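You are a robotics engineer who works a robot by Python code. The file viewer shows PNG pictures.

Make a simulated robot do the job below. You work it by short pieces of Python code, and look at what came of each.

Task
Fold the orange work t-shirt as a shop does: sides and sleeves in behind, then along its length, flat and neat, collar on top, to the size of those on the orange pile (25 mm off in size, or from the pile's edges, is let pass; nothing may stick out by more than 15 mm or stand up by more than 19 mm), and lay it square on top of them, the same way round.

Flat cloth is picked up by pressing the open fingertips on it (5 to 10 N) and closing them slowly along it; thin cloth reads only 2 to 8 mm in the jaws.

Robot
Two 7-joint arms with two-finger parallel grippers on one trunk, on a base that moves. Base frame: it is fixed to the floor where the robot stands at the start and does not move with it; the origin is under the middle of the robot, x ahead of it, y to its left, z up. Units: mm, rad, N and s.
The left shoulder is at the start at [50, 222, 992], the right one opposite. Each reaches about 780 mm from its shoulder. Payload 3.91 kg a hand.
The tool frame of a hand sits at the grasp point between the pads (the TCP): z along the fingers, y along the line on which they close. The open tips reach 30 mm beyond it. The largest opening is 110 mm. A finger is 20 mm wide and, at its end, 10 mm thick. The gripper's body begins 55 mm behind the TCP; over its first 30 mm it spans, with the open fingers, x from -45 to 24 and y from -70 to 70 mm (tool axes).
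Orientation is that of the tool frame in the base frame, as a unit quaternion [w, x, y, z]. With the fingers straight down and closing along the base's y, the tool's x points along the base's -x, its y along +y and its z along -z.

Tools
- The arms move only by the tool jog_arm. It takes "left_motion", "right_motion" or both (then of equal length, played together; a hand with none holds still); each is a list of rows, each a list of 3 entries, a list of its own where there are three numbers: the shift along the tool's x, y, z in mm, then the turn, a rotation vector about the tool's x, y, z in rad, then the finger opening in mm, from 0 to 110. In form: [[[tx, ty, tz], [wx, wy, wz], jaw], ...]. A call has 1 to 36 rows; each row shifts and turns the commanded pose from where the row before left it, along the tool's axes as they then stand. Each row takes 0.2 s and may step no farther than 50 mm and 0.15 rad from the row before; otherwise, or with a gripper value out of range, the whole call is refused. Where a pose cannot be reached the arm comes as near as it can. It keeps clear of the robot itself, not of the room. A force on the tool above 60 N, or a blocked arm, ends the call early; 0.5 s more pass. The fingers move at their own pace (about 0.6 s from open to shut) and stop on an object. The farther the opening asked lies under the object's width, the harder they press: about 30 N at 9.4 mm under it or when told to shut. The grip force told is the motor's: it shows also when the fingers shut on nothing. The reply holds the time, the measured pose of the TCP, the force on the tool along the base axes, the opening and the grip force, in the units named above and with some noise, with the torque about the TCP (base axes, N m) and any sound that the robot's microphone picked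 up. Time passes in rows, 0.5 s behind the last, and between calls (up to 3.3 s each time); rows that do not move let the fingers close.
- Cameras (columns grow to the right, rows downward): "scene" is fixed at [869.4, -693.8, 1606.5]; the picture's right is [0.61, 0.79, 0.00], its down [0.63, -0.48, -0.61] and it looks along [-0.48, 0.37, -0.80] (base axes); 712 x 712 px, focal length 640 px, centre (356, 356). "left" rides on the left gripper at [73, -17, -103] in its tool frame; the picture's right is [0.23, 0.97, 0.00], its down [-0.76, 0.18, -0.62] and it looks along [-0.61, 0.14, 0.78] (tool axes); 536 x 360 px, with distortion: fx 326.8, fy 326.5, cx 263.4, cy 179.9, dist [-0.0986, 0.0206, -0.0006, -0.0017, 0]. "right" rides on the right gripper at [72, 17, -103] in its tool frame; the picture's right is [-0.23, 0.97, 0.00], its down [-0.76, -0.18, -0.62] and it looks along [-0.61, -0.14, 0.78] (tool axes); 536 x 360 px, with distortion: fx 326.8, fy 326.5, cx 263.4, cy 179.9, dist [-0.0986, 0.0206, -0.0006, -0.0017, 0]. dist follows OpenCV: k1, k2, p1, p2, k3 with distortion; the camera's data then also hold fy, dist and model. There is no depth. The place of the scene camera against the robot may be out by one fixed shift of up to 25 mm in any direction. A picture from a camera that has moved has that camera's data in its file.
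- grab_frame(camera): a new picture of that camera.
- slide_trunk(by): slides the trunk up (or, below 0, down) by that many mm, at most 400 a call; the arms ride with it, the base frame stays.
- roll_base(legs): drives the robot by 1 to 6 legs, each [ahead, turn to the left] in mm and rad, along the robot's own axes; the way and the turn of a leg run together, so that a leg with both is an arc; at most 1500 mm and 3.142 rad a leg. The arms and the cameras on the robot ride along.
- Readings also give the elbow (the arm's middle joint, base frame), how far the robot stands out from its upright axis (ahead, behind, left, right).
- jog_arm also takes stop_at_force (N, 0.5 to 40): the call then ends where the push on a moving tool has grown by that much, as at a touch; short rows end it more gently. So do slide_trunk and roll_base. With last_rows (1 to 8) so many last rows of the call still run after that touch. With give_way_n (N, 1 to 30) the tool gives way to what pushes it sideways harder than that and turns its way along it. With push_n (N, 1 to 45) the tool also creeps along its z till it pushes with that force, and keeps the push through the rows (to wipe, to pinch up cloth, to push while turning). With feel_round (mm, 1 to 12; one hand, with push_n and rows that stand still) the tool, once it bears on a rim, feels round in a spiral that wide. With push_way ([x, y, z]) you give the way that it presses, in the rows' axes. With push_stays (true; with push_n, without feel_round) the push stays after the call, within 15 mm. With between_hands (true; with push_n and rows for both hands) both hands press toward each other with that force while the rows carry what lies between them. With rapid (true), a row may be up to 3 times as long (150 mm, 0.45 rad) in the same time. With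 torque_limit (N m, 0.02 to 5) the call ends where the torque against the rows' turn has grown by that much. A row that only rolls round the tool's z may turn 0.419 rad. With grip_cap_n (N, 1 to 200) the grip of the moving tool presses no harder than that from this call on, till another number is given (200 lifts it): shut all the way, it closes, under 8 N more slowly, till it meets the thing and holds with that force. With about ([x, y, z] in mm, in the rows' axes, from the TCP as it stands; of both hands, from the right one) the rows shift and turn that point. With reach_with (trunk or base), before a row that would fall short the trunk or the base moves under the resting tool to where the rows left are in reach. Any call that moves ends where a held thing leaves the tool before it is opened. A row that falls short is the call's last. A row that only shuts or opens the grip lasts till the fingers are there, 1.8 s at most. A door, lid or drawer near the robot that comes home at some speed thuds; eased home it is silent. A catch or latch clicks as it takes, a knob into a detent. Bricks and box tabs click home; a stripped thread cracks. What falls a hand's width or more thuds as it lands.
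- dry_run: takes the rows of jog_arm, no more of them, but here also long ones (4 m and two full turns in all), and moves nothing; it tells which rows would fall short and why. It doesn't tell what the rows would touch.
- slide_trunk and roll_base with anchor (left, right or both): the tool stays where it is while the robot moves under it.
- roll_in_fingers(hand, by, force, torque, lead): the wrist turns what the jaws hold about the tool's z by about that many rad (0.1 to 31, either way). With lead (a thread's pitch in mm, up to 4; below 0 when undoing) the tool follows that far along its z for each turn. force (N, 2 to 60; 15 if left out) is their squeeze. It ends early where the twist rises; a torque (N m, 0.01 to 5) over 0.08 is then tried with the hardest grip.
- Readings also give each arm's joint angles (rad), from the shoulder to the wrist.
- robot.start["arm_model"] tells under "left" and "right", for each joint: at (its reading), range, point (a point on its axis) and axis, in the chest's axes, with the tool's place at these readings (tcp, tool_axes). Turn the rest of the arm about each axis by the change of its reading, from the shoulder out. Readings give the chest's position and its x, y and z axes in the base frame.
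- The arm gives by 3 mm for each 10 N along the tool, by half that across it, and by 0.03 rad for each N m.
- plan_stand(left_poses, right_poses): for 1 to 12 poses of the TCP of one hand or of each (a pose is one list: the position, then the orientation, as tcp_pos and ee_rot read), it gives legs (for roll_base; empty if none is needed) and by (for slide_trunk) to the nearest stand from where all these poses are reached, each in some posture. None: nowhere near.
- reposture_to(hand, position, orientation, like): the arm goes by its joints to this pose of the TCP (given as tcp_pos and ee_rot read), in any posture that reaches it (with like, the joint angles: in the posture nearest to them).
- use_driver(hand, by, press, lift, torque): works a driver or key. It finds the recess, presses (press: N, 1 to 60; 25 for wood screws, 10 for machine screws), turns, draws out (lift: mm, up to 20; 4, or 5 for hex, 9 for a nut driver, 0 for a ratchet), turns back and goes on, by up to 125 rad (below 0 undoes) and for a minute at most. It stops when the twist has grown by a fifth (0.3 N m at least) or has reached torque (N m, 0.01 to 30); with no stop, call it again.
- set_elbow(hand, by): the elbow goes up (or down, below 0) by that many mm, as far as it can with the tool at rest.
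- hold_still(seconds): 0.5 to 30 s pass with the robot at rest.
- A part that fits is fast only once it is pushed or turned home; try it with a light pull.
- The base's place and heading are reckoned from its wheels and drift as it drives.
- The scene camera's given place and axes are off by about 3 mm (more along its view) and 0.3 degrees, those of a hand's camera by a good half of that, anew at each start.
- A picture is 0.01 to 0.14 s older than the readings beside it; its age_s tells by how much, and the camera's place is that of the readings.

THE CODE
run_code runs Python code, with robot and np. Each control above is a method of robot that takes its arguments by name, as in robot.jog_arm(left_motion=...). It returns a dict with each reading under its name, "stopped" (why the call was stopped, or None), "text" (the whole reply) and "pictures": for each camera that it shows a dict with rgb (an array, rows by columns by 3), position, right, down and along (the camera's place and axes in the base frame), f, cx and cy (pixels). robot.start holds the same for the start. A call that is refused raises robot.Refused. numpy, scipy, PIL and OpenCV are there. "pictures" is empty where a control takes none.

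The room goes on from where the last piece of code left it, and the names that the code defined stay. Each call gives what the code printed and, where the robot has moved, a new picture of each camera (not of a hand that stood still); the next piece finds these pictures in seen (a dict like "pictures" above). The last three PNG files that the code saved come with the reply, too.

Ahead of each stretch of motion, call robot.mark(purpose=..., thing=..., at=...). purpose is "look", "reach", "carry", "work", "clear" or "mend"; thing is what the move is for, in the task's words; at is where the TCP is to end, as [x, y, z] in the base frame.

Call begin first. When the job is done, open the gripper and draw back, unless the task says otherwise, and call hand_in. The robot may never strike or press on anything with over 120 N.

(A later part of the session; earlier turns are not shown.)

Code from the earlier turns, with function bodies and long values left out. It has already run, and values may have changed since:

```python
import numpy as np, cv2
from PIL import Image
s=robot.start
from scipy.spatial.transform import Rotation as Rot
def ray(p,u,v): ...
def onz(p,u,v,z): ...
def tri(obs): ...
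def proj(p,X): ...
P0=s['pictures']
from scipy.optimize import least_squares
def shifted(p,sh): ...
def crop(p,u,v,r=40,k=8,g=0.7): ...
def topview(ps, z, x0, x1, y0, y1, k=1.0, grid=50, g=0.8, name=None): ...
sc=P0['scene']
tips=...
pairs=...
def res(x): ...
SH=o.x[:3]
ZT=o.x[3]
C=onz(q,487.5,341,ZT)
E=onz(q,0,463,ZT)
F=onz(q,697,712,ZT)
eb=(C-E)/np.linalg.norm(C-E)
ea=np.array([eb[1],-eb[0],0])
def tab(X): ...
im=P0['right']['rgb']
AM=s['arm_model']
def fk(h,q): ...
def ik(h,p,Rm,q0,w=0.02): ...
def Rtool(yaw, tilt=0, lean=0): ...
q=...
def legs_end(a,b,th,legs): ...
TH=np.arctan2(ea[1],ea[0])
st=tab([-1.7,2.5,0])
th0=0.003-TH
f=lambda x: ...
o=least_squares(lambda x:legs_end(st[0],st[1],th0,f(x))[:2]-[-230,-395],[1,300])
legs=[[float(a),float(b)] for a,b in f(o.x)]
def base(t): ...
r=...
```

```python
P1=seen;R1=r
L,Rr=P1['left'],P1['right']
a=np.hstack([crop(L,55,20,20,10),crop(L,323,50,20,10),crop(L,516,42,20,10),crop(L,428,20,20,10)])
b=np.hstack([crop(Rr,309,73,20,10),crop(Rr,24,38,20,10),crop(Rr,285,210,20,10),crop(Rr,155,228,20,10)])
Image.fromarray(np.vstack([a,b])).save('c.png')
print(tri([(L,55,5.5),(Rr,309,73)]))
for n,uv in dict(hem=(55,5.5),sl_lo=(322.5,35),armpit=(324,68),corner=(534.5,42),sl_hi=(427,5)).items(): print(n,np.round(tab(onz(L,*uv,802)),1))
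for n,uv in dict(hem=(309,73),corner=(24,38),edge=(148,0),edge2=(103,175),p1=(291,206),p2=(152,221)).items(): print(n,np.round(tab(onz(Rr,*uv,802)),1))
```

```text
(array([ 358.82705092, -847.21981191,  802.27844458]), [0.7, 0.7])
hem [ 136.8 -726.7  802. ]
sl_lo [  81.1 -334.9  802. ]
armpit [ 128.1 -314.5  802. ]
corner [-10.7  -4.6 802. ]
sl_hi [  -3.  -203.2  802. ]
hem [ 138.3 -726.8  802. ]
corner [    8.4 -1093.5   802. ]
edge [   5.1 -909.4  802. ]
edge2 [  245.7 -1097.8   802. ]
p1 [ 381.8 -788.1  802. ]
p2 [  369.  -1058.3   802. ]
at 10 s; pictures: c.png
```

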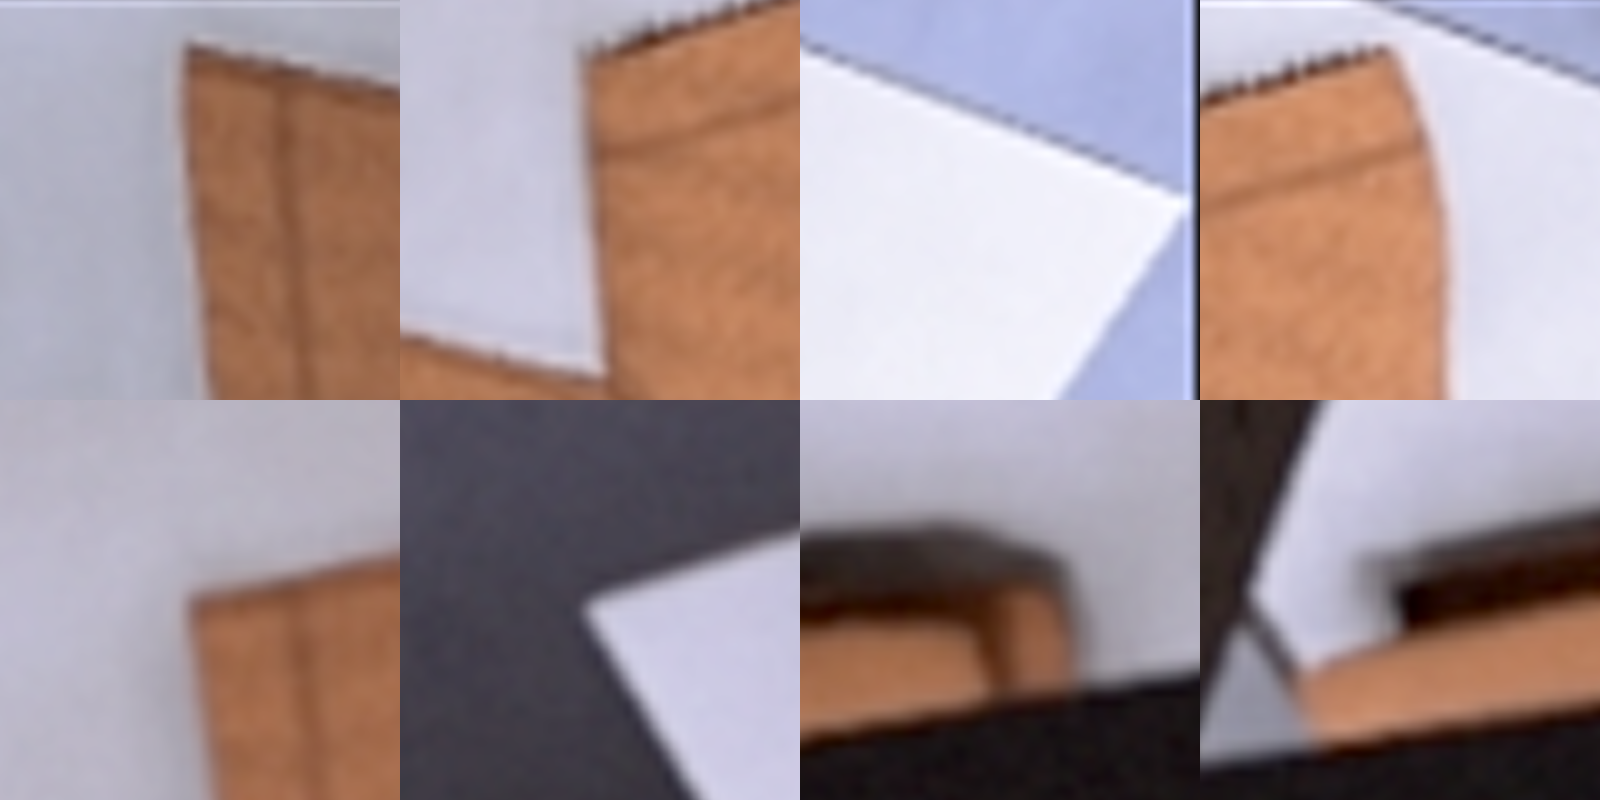

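```python
def camT_(p,C_,ea_,eb_):
    M=np.array([ea_,eb_,[0,0,1]]);q=dict(p)
    q['position']=M@(np.array(p['position'])-C_*[1,1,0])
    for k in('right','down','along'): q[k]=M@np.array(p[k])
    return q
SCN=camT_(shifted(sc,SH),C,ea,eb)   # scene camera in table axes
C_old,ea_old,eb_old=C.copy(),ea.copy(),eb.copy()
def fit2d(src,dst):
    src=np.array(src);dst=np.array(dst);ms,md=src.mean(0),dst.mean(0)
    H=(src-ms).T@(dst-md);th=np.arctan2(H[0,1]-H[1,0],H[0,0]+H[1,1])
    Rm=np.array([[np.cos(th),-np.sin(th)],[np.sin(th),np.cos(th)]]);t=md-Rm@ms
    return th,t,(src@Rm.T+t-dst)
src=[onz(SCN,*uv,802)[:2] for uv in[(11,549),(301,439.5),(322,463),(487.5,341),(372,372),(11,549)]]+[np.array([0,-1089.])]
dst=[onz(L,*uv,802)[:2] for uv in[(53.5,4.5),(321.5,36),(323.5,68),(535,42),(427,4.7)]]+[onz(Rr,308,73,802)[:2],onz(Rr,22.5,38.3,802)[:2]]
th,t,e=fit2d(src,dst);print(th,t,np.round(e,1))
def setframe(th,t):
    global C,ea,eb,MT
    C=np.array([t[0],t[1],802.]);ea=np.array([np.cos(th),np.sin(th),0]);eb=np.array([-np.sin(th),np.cos(th),0]);MT=np.array([ea,eb,[0,0,1]])
setframe(th,t)
def cam(pics,k):
    if k=='scene':
        q=dict(SCN);q['rgb']=pics[k]['rgb'];return q
    return camT_(pics[k],C,ea,eb)
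def pose(r,h):
    w,x,y,z=r[h+'_ee_rot'];return tab(r[h+'_tcp_pos']),MT@Rot.from_quat([x,y,z,w]).as_matrix()
def rows_from(p0,R0,path):
    rows=[];p,Rm=np.array(p0,float),R0
    for (pp,RR,j) in path:
        rows.append([[float(v) for v in Rm.T@(np.array(pp)-p)],[float(v) for v in Rot.from_matrix(Rm.T@RR).as_rotvec()],float(j)])
        p,Rm=np.array(pp,float),RR
    return rows
def seg(p0,R0,p1,R1_,j0,j1,n,ease=True,via=None):
    out=[];rv=Rot.from_matrix(R0.T@R1_).as_rotvec();p0=np.array(p0,float);p1=np.array(p1,float)
    for i in range(1,n+1):
        u=i/n
        if ease: u=0.5*u+0.5*(3*u*u-2*u**3)
        p=p0+(p1-p0)*u if via is None else (1-u)**2*p0+2*u*(1-u)*np.array(via,float)+u*u*p1
        out.append((p,R0@Rot.from_rotvec(rv*u).as_matrix(),j0+(j1-j0)*u))
    return out
def show(r):
    print('t',r['clock'],'stopped',r['stopped'])
    for h in('left','right'):
        p,Rm=pose(r,h)
        print(h,np.round(p,1),'z',np.round(Rm[:,2],2),'y',np.round(Rm[:,1],2),'F',np.round(MT@np.array(r[h+'_force']),1),'gap',r[h+'_finger_gap'],r[h+'_finger_force'],'q',r[h+'_joint angles'],'elb',np.round(tab(r[h+'_elbow'])))
    print('chest',np.round(tab(r['chest position']),1))
    ex=[l for l in r['text'].split('\n') if not any(l.startswith(k) for k in('clock','left_','right_','trunk travel','robot x','stands out','chest '))]
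    if ex: print(ex)
show(r)
# virtual right camera
pR,RR=pose(R1,'right');cR=cam(P1,'right')
CAMREL={}
for h in('left','right'):
    p_,R_=pose(R1,h);c_=cam(P1,h)
    CAMREL[h]={k:R_.T@(c_[k]-(p_ if k=='position' else 0)) for k in('position','right','down','along')}
def vcam(h,p,Rm):
    q=dict(P1[h])
    for k,v in CAMREL[h].items(): q[k]=Rm@v+(np.array(p) if k=='position' else 0)
    return q
pile=np.array([[375,-790,860],[375,-1060,860],[730,-790,860],[730,-1060,860]])
for p,yw,tl,ln in[((245,-760,1150),-.8,.3,0),((245,-760,1150),-.8,.5,0),((245,-760,1150),-.6,.5,-.1),((245,-760,1150),-1.2,.5,-.1),((280,-760,1150),-1.0,.5,-.1),((280,-760,1150),-1.57,.6,-.1)]:
    u,v=proj(vcam('right',p,Rtool(yw,tl,ln)),pile);print(p,yw,tl,ln,np.round(u),np.round(v))
```

```text
-0.3357432927667416 [ 469.74386776 -119.7250518 ] [[ 0.4 -0.6]
 [ 0.4  0.9]
 [-0.5  0.3]
 [-0.3 -2.1]
 [ 0.7  1.1]
 [-1.9 -0.4]
 [ 1.2  0.8]]
t 9.8 stopped None
left [  56.6 -429.4 1209.3] z [-0. -0. -1.] y [-0.02  1.   -0.  ] F [-0.9 -0.2 -0.1] gap 109.9 0.1 q [2.69, 0.056, -1.766, 1.325, -0.461, 1.756, -1.874] elb [ -40. -167. 1329.]
right [  35.6 -766.1 1139.3] z [ 0.  0. -1.] y [-0.01  1.    0.  ] F [ 0.   0.9 -1.2] gap 109.9 0.0 q [0.442, 2.206, 0.103, 1.911, -0.791, 1.868, -2.794] elb [-224. -848. 1232.]
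chest [-221.1 -388.2 1062.1]
(245, -760, 1150) -0.8 0.3 0 [277. 191. 428. 338.] [ 46. 187. 128. 217.]
(245, -760, 1150) -0.8 0.5 0 [233. 155. 383. 302.] [ 18. 171.  89. 183.]
(245, -760, 1150) -0.6 0.5 -0.1 [246. 129. 370. 271.] [ -9. 125.  98. 169.]
(245, -760, 1150) -1.2 0.5 -0.1 [242. 219. 427. 368.] [  4. 171.  18. 141.]
(280, -760, 1150) -1.0 0.5 -0.1 [215. 167. 401. 325.] [ -8. 162.  46. 156.]
(280, -760, 1150) -1.57 0.6 -0.1 [191. 241. 391. 382.] [ 29. 191. -42. 104.]
at 10 s; pictures: none, as the robot has not moved
```

```python
def go(r,lp=None,rp=None,dry=False,start=None,**kw):
    a={}
    for h,pth in(('left',lp),('right',rp)):
        if pth is not None:
            p0,R0=(start[h] if start and h in start else pose(r,h))
            a[h+'_motion']=rows_from(p0,R0,pth)
    if dry:
        d=robot.dry_run(**a);print(d['text']);return d
    return robot.jog_arm(**a,**kw)
pl,Rl=pose(r,'left');pr,Rr_=pose(r,'right')
lp=seg(pl,Rl,(225,-100,1040),Rtool(np.pi/2),110,110,14)
rp=seg(pr,Rr_,(240,-745,1140),Rtool(-1.0,.4,-.05),110,110,14)
d=go(r,lp,rp,dry=True)
```

```text
every row is in reach
at 10 s; pictures: scene
```

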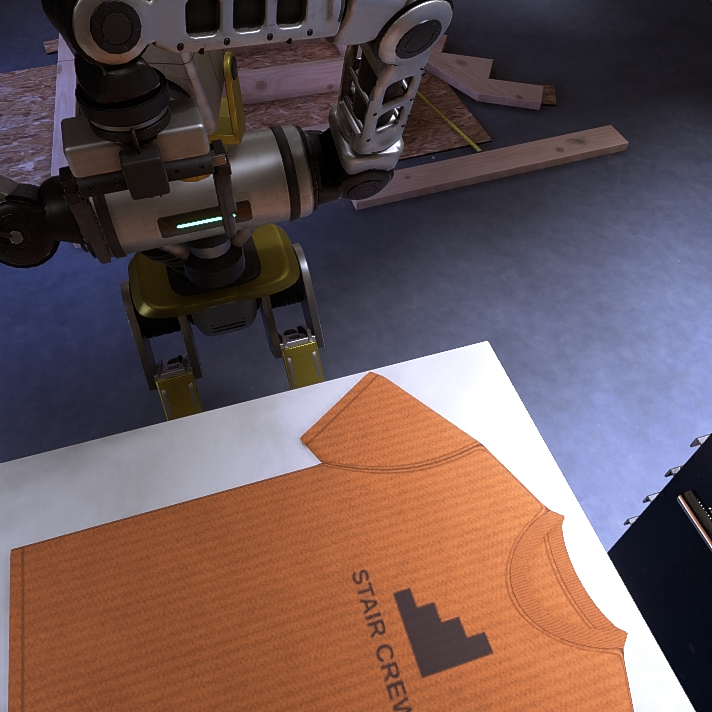

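```python
def mark(purpose,thing,t): robot.mark(purpose=purpose,thing=thing,at=[round(float(v),1) for v in base(t)])
mark("reach","orange work t-shirt",(240,-745,1140))
r=go(r,lp,rp);show(r);P2=r['pictures'];R2=r
def big(p,name,k=2,g=0.7):
    im=(255*(p['rgb']/255.)**g).astype(np.uint8);Image.fromarray(cv2.resize(im,None,fx=k,fy=k,interpolation=cv2.INTER_CUBIC)).save(name)
big(P2['right'],'r.png',3)
```

```text
t 13.1 stopped None
left [ 224.3 -100.  1041.4] z [-0.  0. -1.] y [-1. -0.  0.] F [-1.1 -0.6 -1.2] gap 109.9 0.1 q [2.407, 0.824, -2.206, 1.595, -1.045, 1.6, -0.984] elb [ -25.   44. 1213.]
right [ 239.1 -744.4 1141. ] z [ 0.39 -0.04 -0.92] y [0.77 0.56 0.3 ] F [-1.2  0.7  0.1] gap 109.9 0.1 q [-0.178, 2.356, 0.419, 1.593, -0.962, 1.311, -1.817] elb [-109. -814. 1272.]
chest [-221.4 -388.2 1062.3]
["left joints allow a turn about the tool's z of: [2.094, -4.014]", "right joints allow a turn about the tool's z of: [4.887, -1.222]"]
Traceback (most recent call last):
  File "code10", line 7, in <module>
    big(P2['right'],'r.png',3)
        ~~^^^^^^^^^
KeyError: 'right'
at 13 s; pictures: scene, right, left
```

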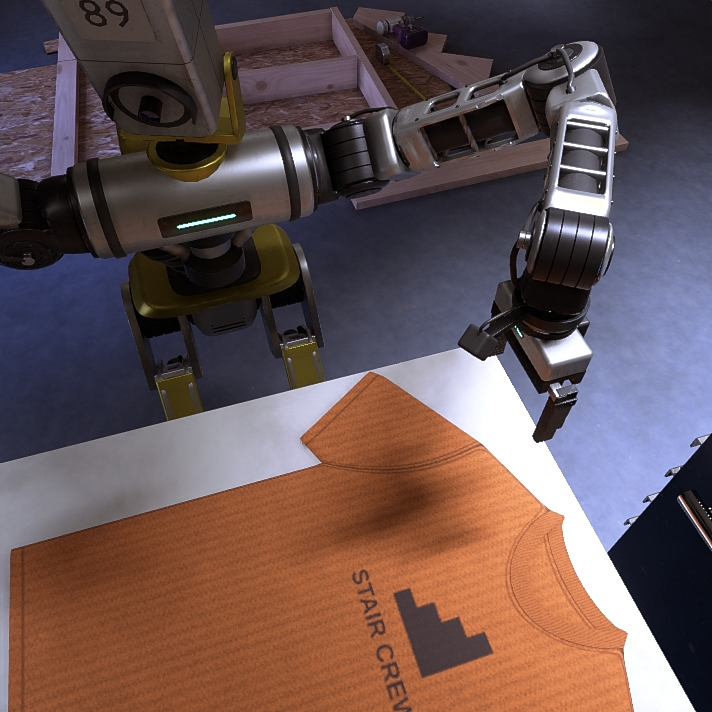

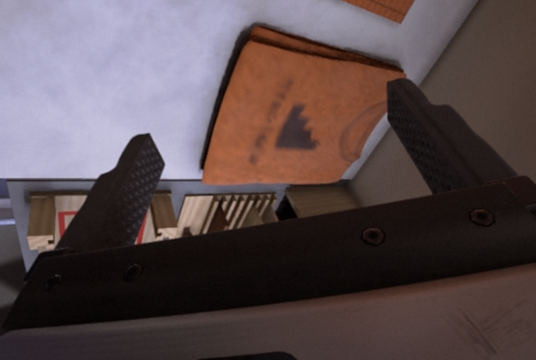

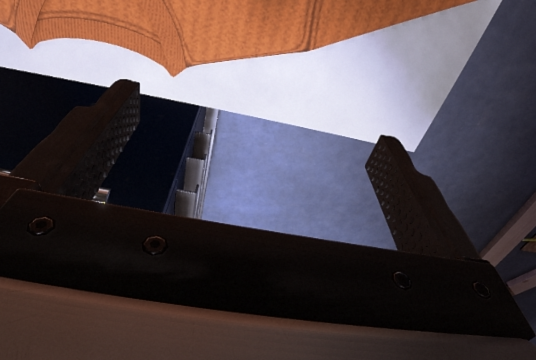

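```python
P2=seen
big(P2['right'],'r.png',3)
c2=cam(P2,'right');c1=cam(P1,'right');c1l=cam(P1,'left');c0=camT_(P0['right'],C_old,ea_old,eb_old)
Image.fromarray(crop(c2,305,105,115,6)).save('c.png')
a=topview([c2],835,300,850,-1150,-700,k=1.5);b=topview([c1],835,300,850,-1150,-700,k=1.5)
Image.fromarray(np.hstack([a,b])).save('t1.png')
```

```text
at 13 s; pictures: r.png, c.png, t1.png
```

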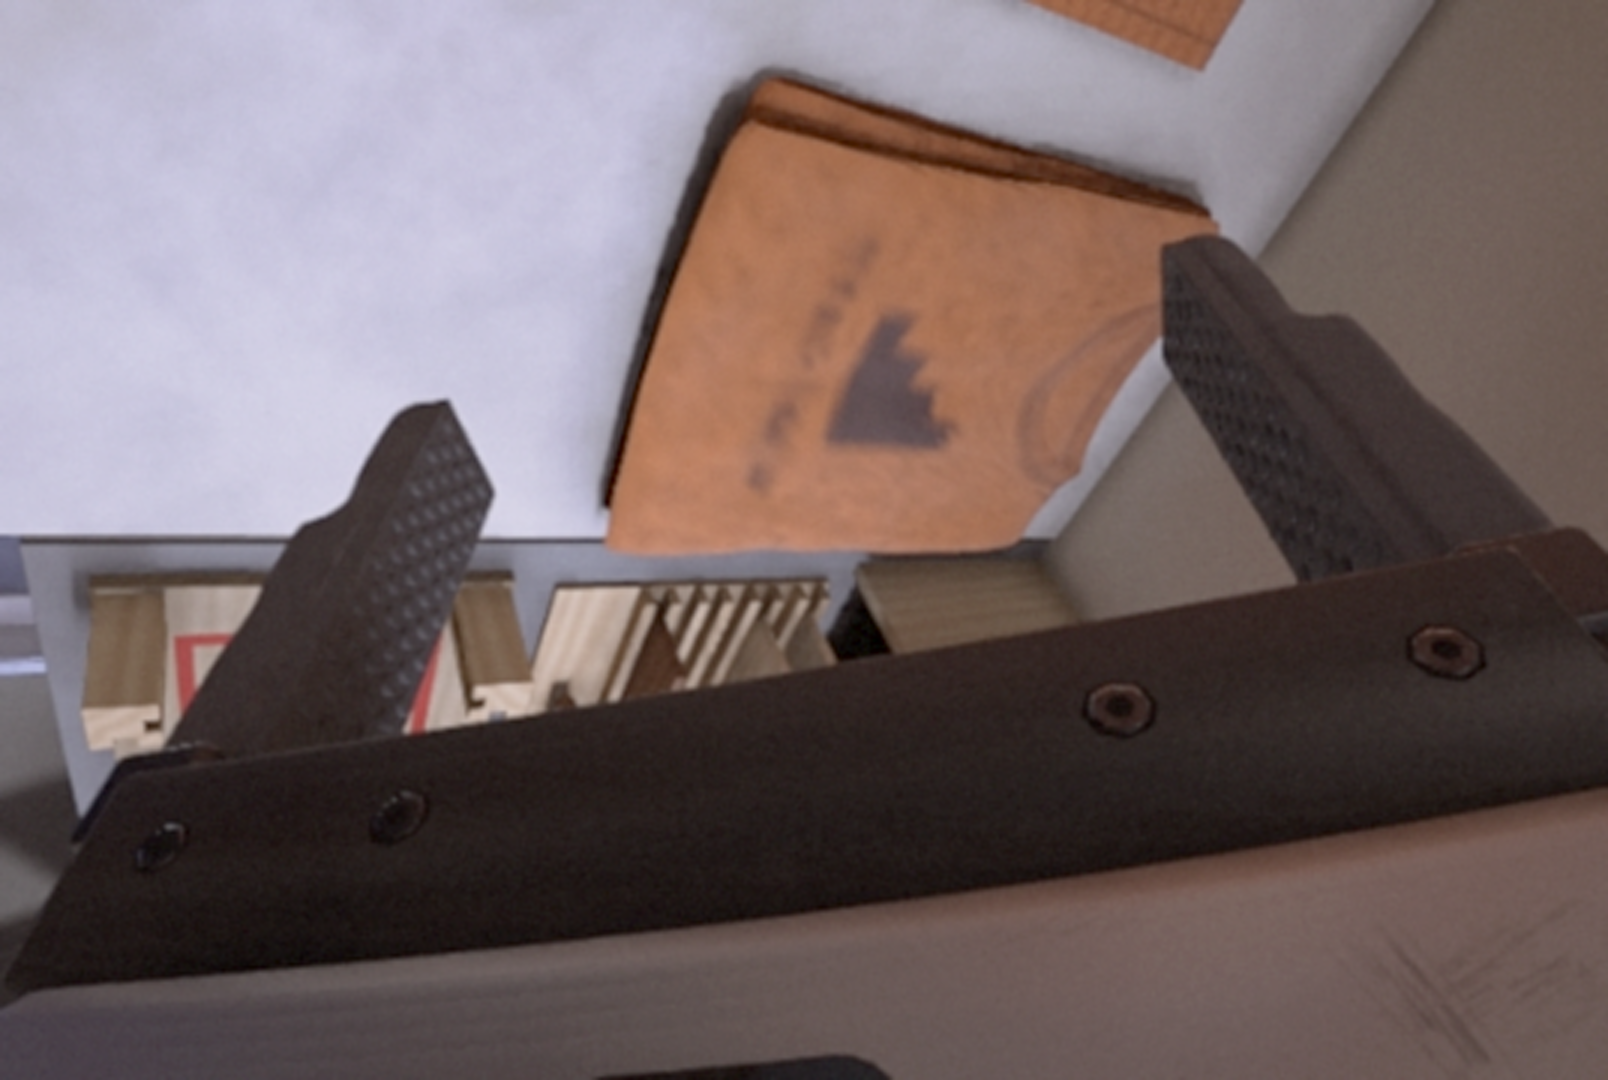

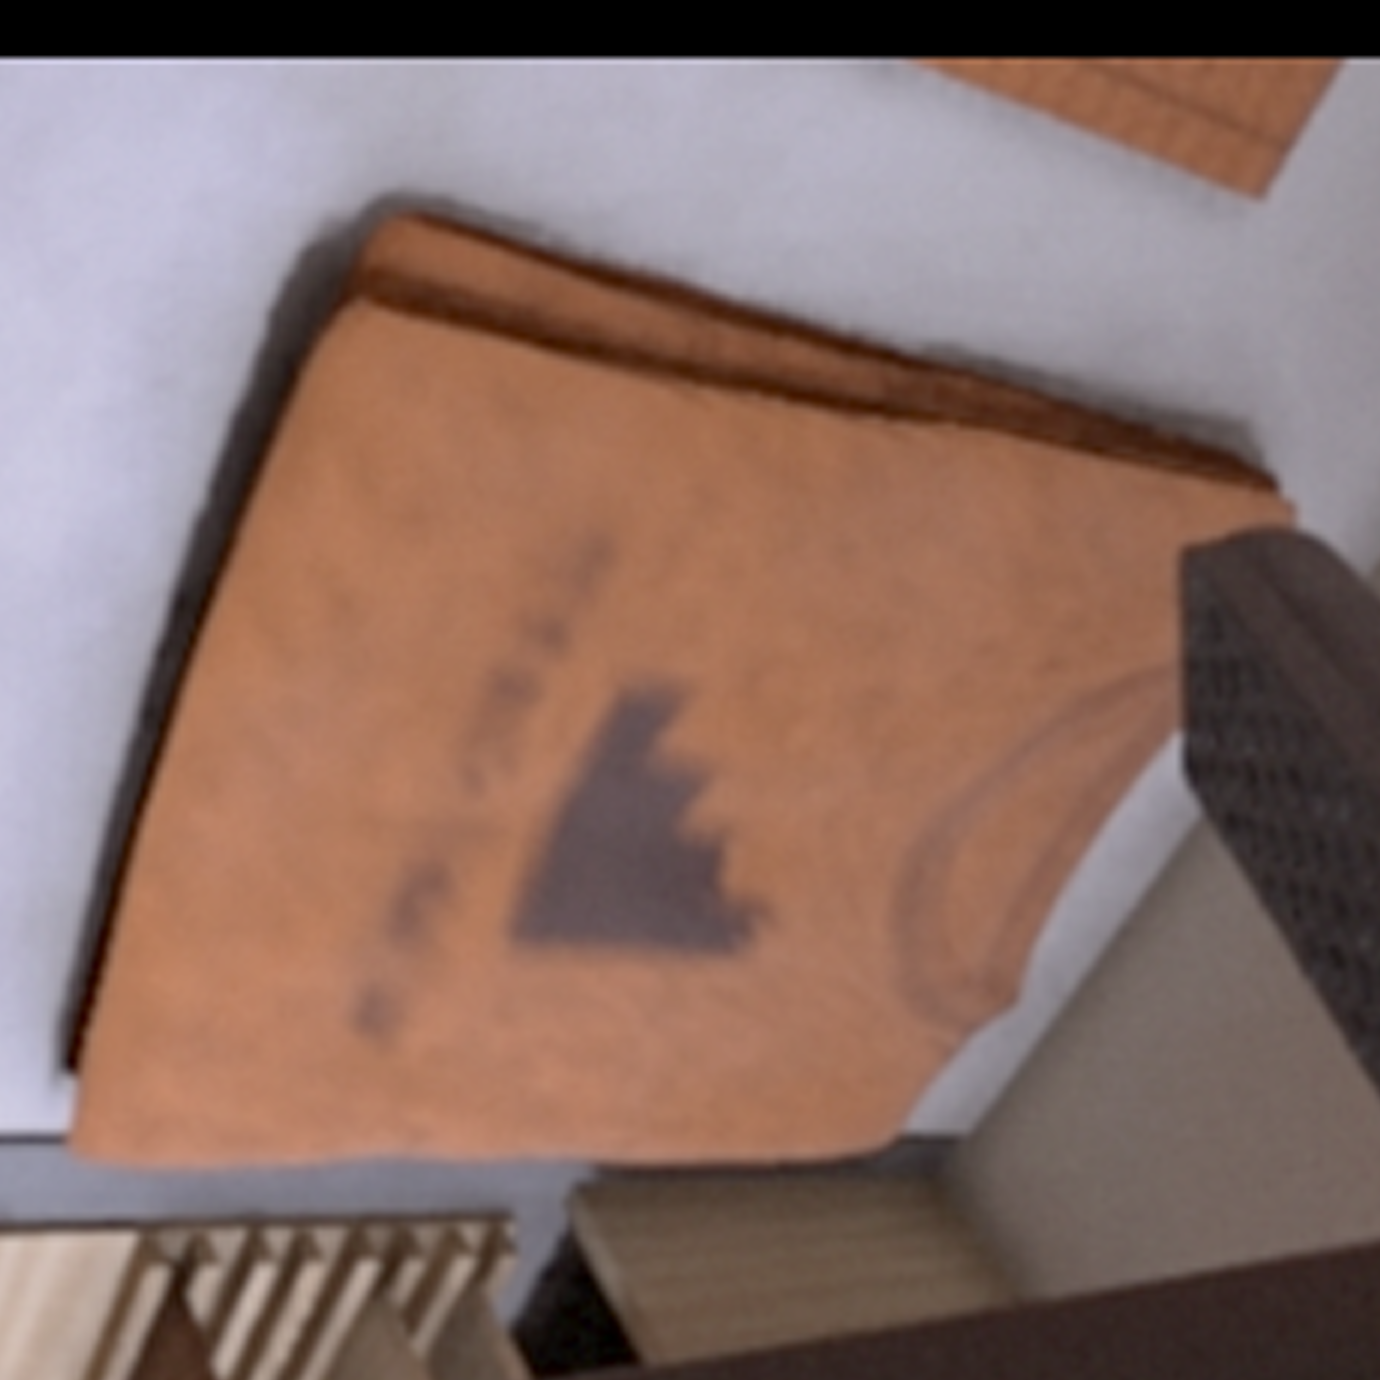

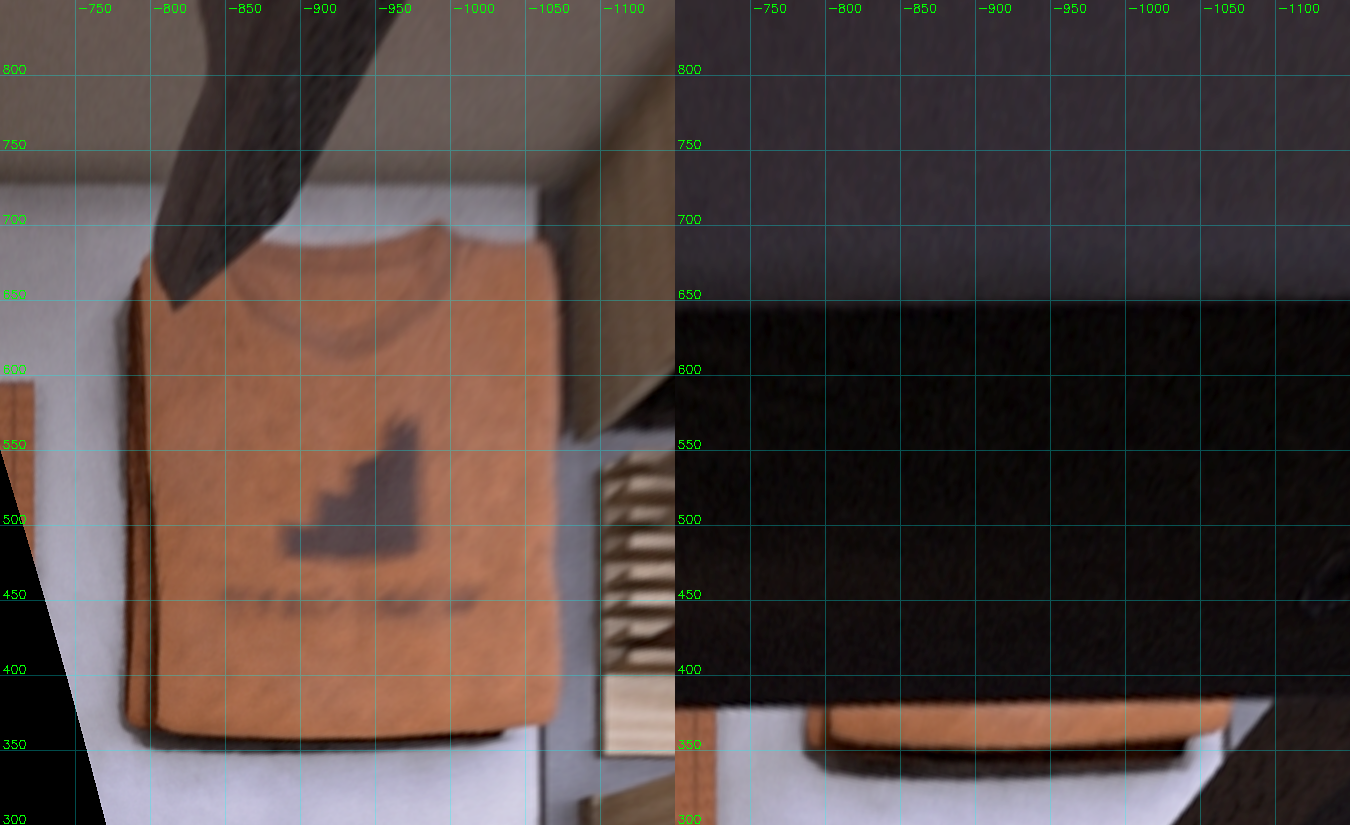

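```python
print(c2['position'],c1['position'],c1l['position'])
outs=[]
for z in(818,828):
    outs.append(np.hstack([topview([c],z,330,430,-1110,-760,k=1.6,grid=20) for c in(c2,c1,c1l)]))
Image.fromarray(np.vstack(outs)).save('t2.png')
topview([c2],826,330,760,-1120,-740,k=2.5,grid=20,name='t1.png')
topview([cam(P0,'scene'),c1l],802,-30,640,-780,20,k=1.6,grid=50,name='t3.png')
for n,uv in dict(hemfar=(400.5,23),wall1=(478,0),wall2=(349,179),r=(170,180)).items(): print(n,np.round(onz(c2,*uv,802),1))
```

```text
[ 176.79461386 -670.67280259 1224.        ] [ -36.0395256  -750.34387064 1243.4       ] [ -16.21452964 -447.18546397 1311.6       ]
hemfar [ 631.3 -726.2  802. ]
wall1 [ 774.4 -642.1  802. ]
wall2 [  764.4 -1090.9   802. ]
r [  323.5 -1095.2   802. ]
at 13 s; pictures: t2.png, t1.png, t3.png
```

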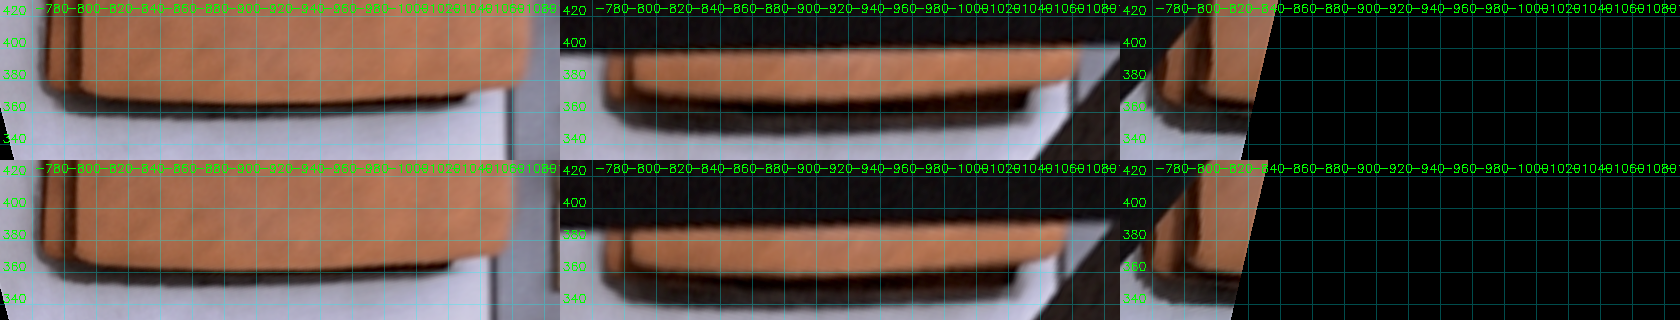

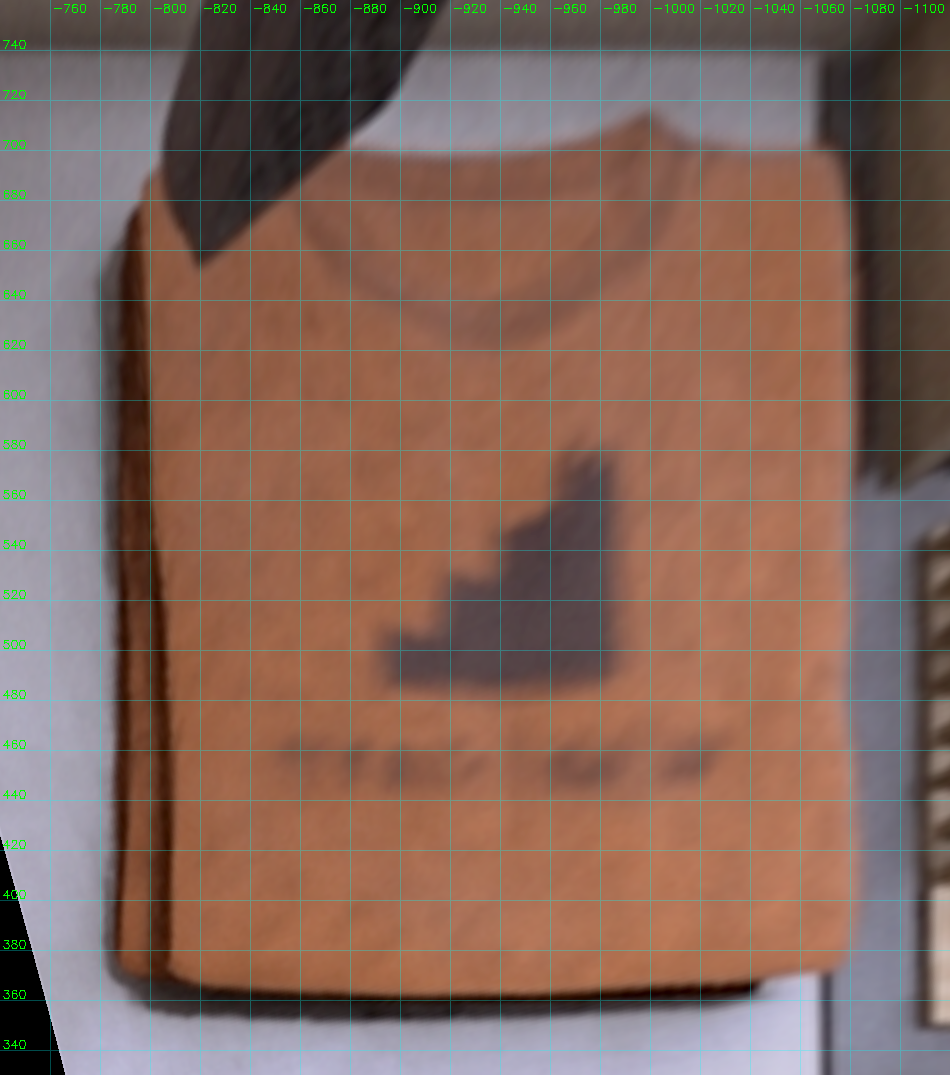

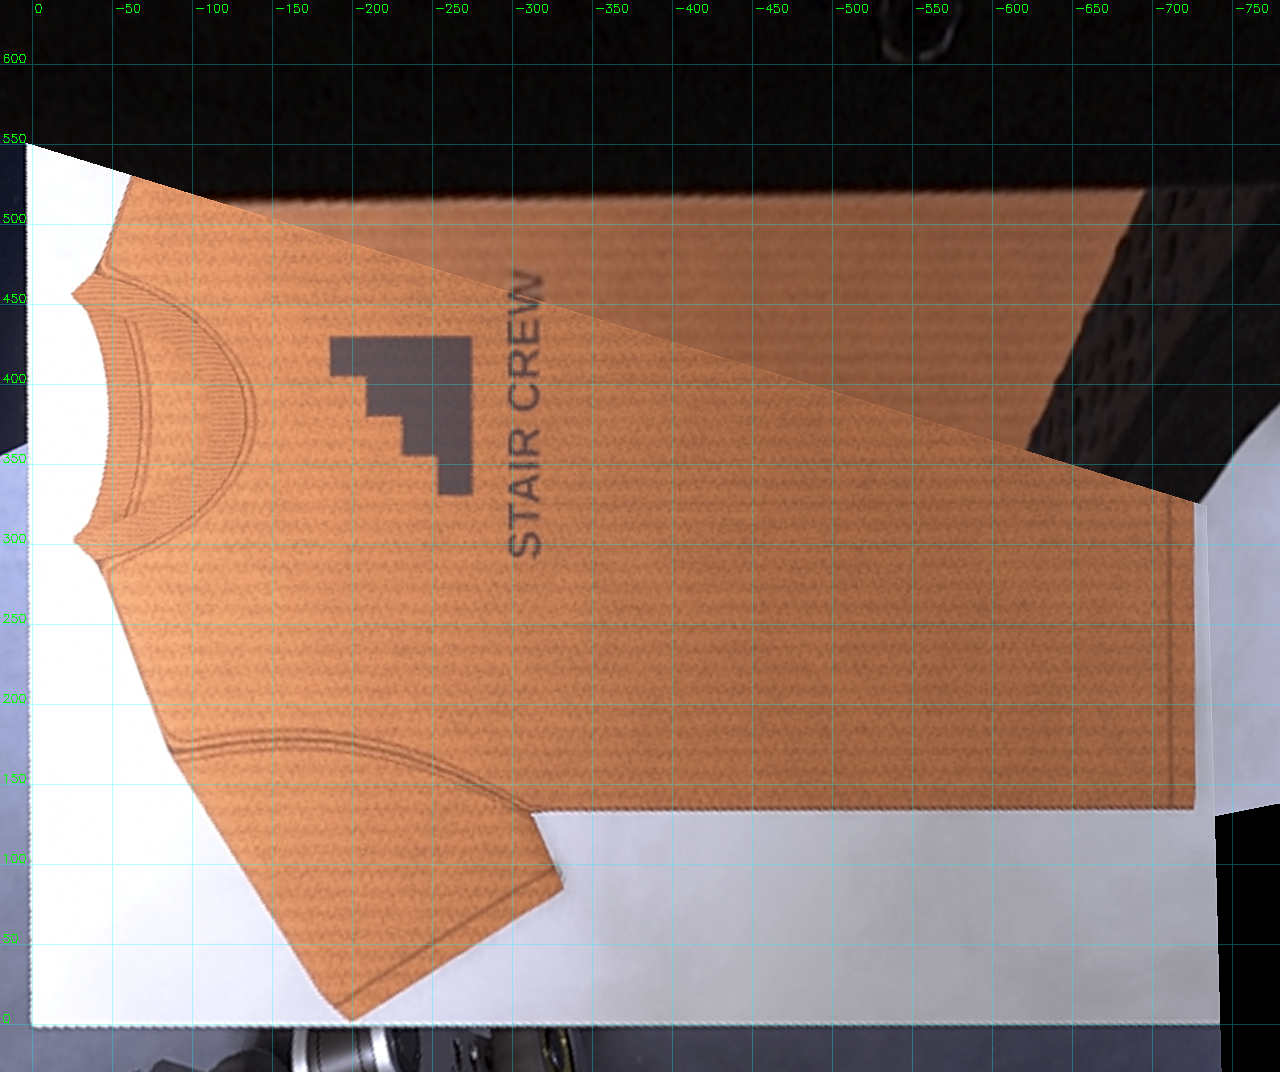

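```python
RL0=Rtool(np.pi/2);RR0=Rtool(-np.pi/2)
pl,Rl=pose(r,'left');pr,Rr_=pose(r,'right')
lp=seg(pl,Rl,(239.5,-85,842),RL0,110,56,13,via=(239.5,-85,920))
rp=seg(pr,Rr_,(241.5,-708,842),RR0,110,56,13,via=(241.5,-708,940))
d=go(r,lp,rp,dry=True)
if 'every row' in d['text']:
    mark("reach","orange work t-shirt",(241.5,-708,832))
    r=go(r,lp,rp);show(r)
```

```text
every row is in reach
t 16.1 stopped None
left [240.2 -85.4 842.1] z [-0.  0. -1.] y [-1.  0.  0.] F [-0.2  1.4  0.2] gap 56.0 0.1 q [1.95, 0.906, -2.201, 1.669, -1.361, 1.234, -0.932] elb [  10.   61. 1124.]
right [ 242.1 -708.5  841. ] z [ 0.   -0.01 -1.  ] y [1. 0. 0.] F [0.1 0.3 0.8] gap 56.0 0.1 q [-0.888, 2.396, 0.421, 1.672, -1.059, 0.955, -1.084] elb [  20. -803. 1189.]
chest [-221.3 -388.  1062.2]
["left joints allow a turn about the tool's z of: [2.094, -4.014]", "right joints allow a turn about the tool's z of: [4.189, -1.92]"]
at 16 s; pictures: scene, right, left
```

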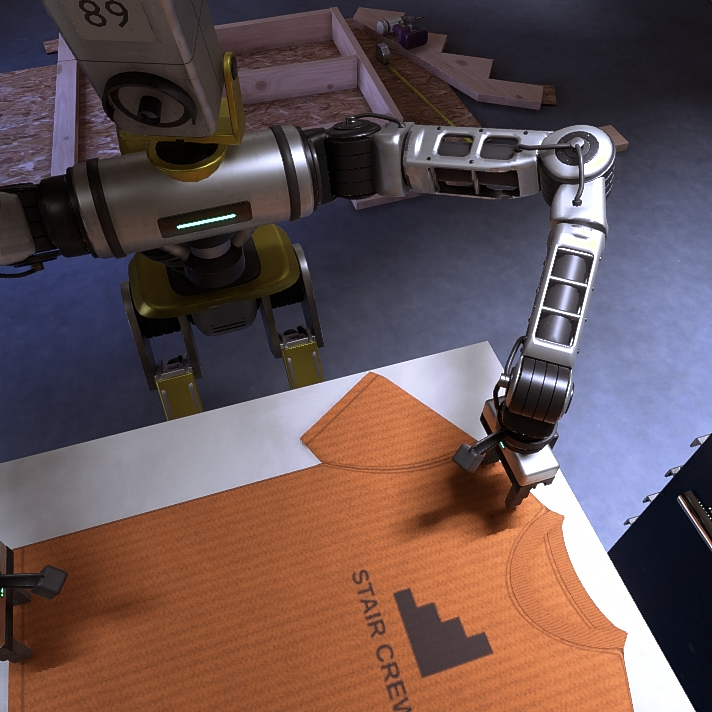

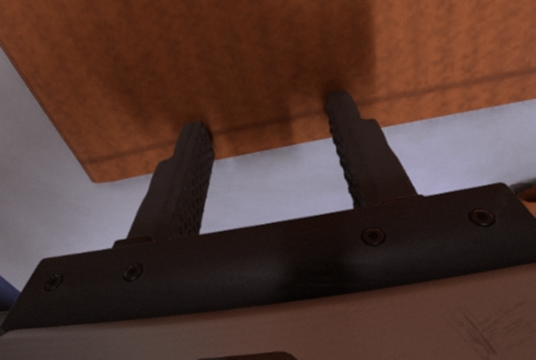

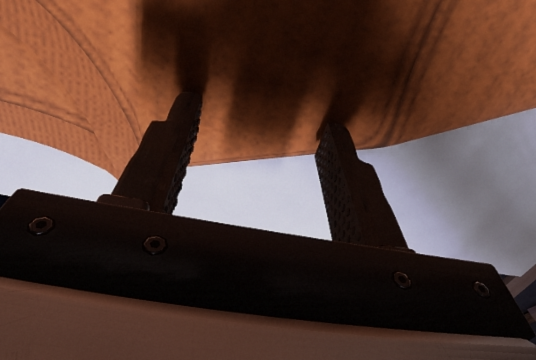

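```python
P3=seen
mark("reach","orange work t-shirt",(241.5,-708,830))
rows=[[[0,0,3],[0,0,0],56],[[0,0,2],[0,0,0],56]]+[[[0,0,0],[0,0,0],56]]*5
r=robot.jog_arm(left_motion=rows,right_motion=rows,push_n=7);show(r)
```

```text
t 17.8 stopped None
left [240.1 -85.5 831.2] z [ 0.  0. -1.] y [-1.  0. -0.] F [-2.2  2.2  6. ] gap 56.0 0.2 q [1.923, 0.901, -2.203, 1.662, -1.377, 1.21, -0.929] elb [  12.   60. 1119.]
right [ 242.4 -708.6  832.5] z [ 0.01 -0.01 -1.  ] y [1.   0.   0.01] F [-0.6  0.3  6.8] gap 56.0 0.0 q [-0.913, 2.402, 0.421, 1.665, -1.066, 0.934, -1.082] elb [  24. -801. 1185.]
chest [-222.1 -388.1 1062.2]
["left joints allow a turn about the tool's z of: [2.094, -4.014]", "right joints allow a turn about the tool's z of: [4.189, -1.92]"]
at 18 s; pictures: scene, right, left
```

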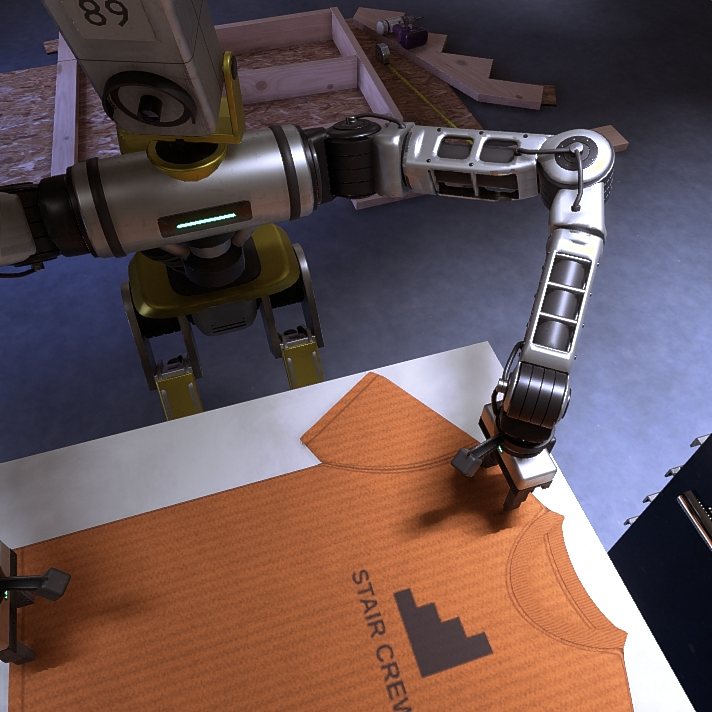

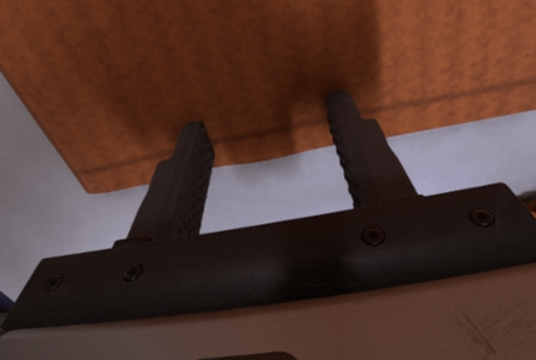

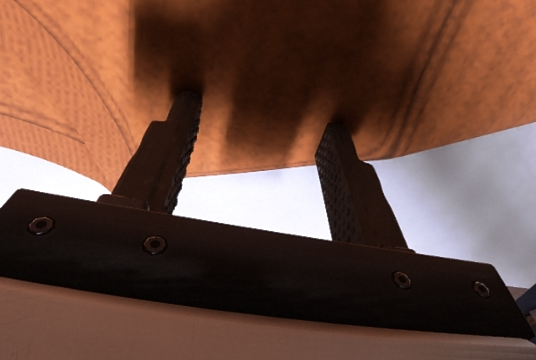

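```python
def closerows(j0,n=10): return [[[0,0,0],[0,0,0],float(max(0,j0*(1-(i+1)/n)))] for i in range(n)]+[[[0,0,0],[0,0,0],0]]*2
rows=closerows(56)
r=robot.jog_arm(left_motion=rows,right_motion=rows,push_n=7);show(r)
```

```text
t 27.1 stopped None
left [240.2 -86.1 831.1] z [ 0. -0. -1.] y [-1. -0. -0.] F [-0.5  2.1  7.6] gap 4.1 30.1 q [1.918, 0.904, -2.196, 1.665, -1.382, 1.208, -0.923] elb [  12.   61. 1118.]
right [ 242.7 -708.4  832.6] z [ 0.01 -0.   -1.  ] y [ 1.   -0.    0.01] F [0.2 1.  6.9] gap 6.4 4.3 q [-0.911, 2.396, 0.421, 1.669, -1.066, 0.927, -1.082] elb [  23. -803. 1185.]
chest [-222.1 -388.1 1062.2]
["left joints allow a turn about the tool's z of: [2.094, -4.014]", "right joints allow a turn about the tool's z of: [4.189, -1.92]"]
at 27 s; pictures: scene, right, left
```

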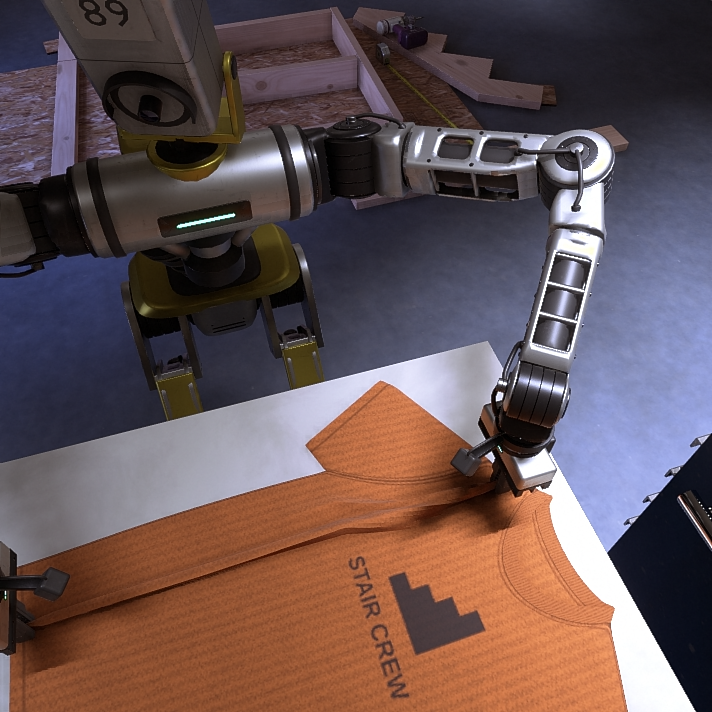

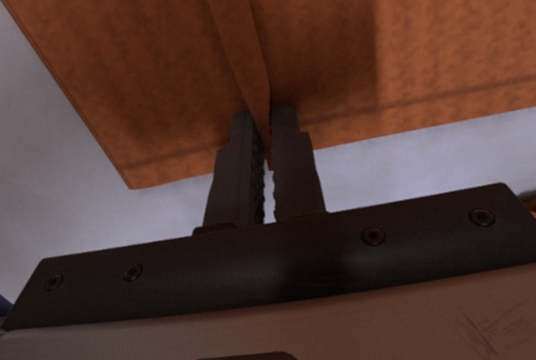

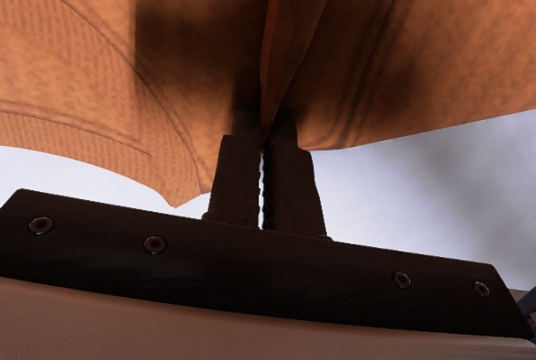

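```python
P4=seen
g=robot.grab_frame(camera='right');print(g['text'])
topview([cam(P4,'scene')],802,-30,580,-760,20,k=1.6,grid=50,name='t3.png')
big(g['pictures']['right'],'r.png',2,0.55)
```

```text
taken
at 27 s; pictures: t3.png, r.png
```

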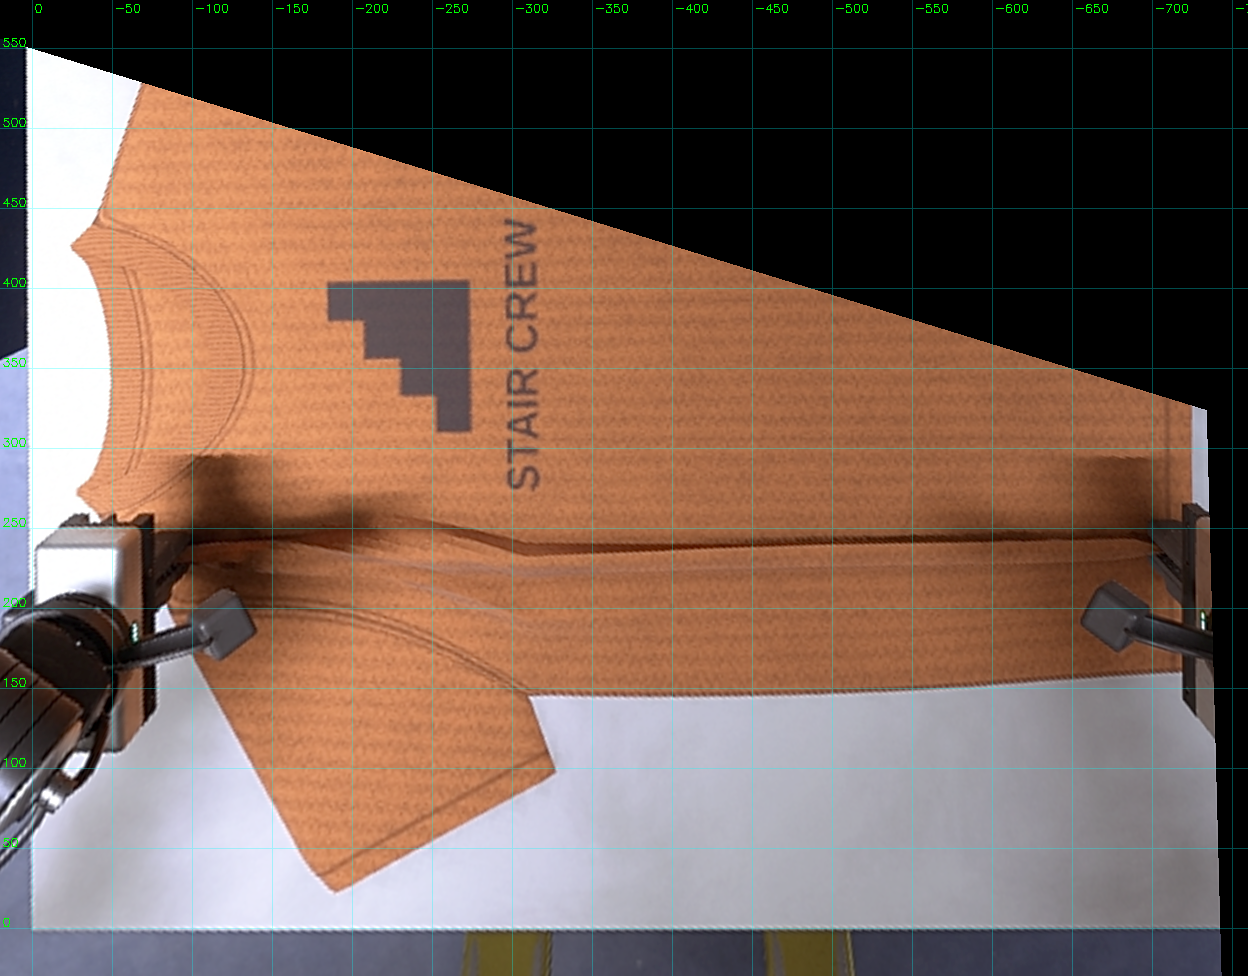

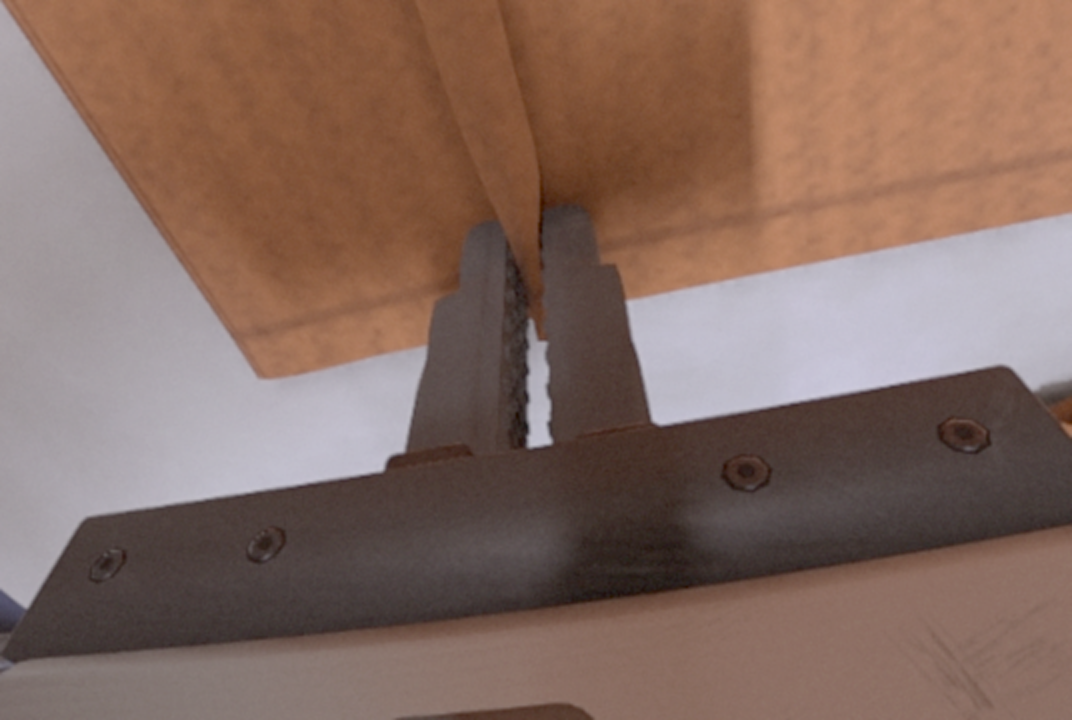

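```python
mark("work","near side and sleeve of the t-shirt",(305,-710,1095))
rows=[[[0,0,0],[0,0,0],0]]*2
r=robot.jog_arm(left_motion=rows,right_motion=rows);show(r)
pl,Rl=pose(r,'left');pr,Rr_=pose(r,'right')
lp=seg(pl,Rl,(305,-83.5,1095),Rtool(np.pi/2,.2),0,0,16,via=(290,-84,920))
rp=seg(pr,Rr_,(305,-710.5,1095),Rtool(-np.pi/2,.2),0,0,16,via=(291,-710,920))
d=go(r,lp,rp,dry=True)
if 'every row' in d['text'] and r['right_finger_force']>15:
    r=go(r,lp,rp);show(r)
```

```text
t 27.5 stopped None
left [240.2 -86.1 831.1] z [ 0. -0. -1.] y [-1. -0. -0.] F [-0.7  2.2  7.8] gap 4.1 29.7 q [1.918, 0.904, -2.196, 1.665, -1.382, 1.208, -0.923] elb [  12.   61. 1118.]
right [ 242.7 -708.4  832.6] z [ 0.01 -0.   -1.  ] y [ 1.   -0.    0.01] F [0.2 1.  6.9] gap 6.4 4.3 q [-0.911, 2.396, 0.421, 1.669, -1.066, 0.927, -1.082] elb [  23. -803. 1185.]
chest [-222.1 -388.1 1062.2]
["left joints allow a turn about the tool's z of: [2.094, -4.014]", "right joints allow a turn about the tool's z of: [4.189, -1.92]"]
every row is in reach
at 28 s; pictures: scene
```

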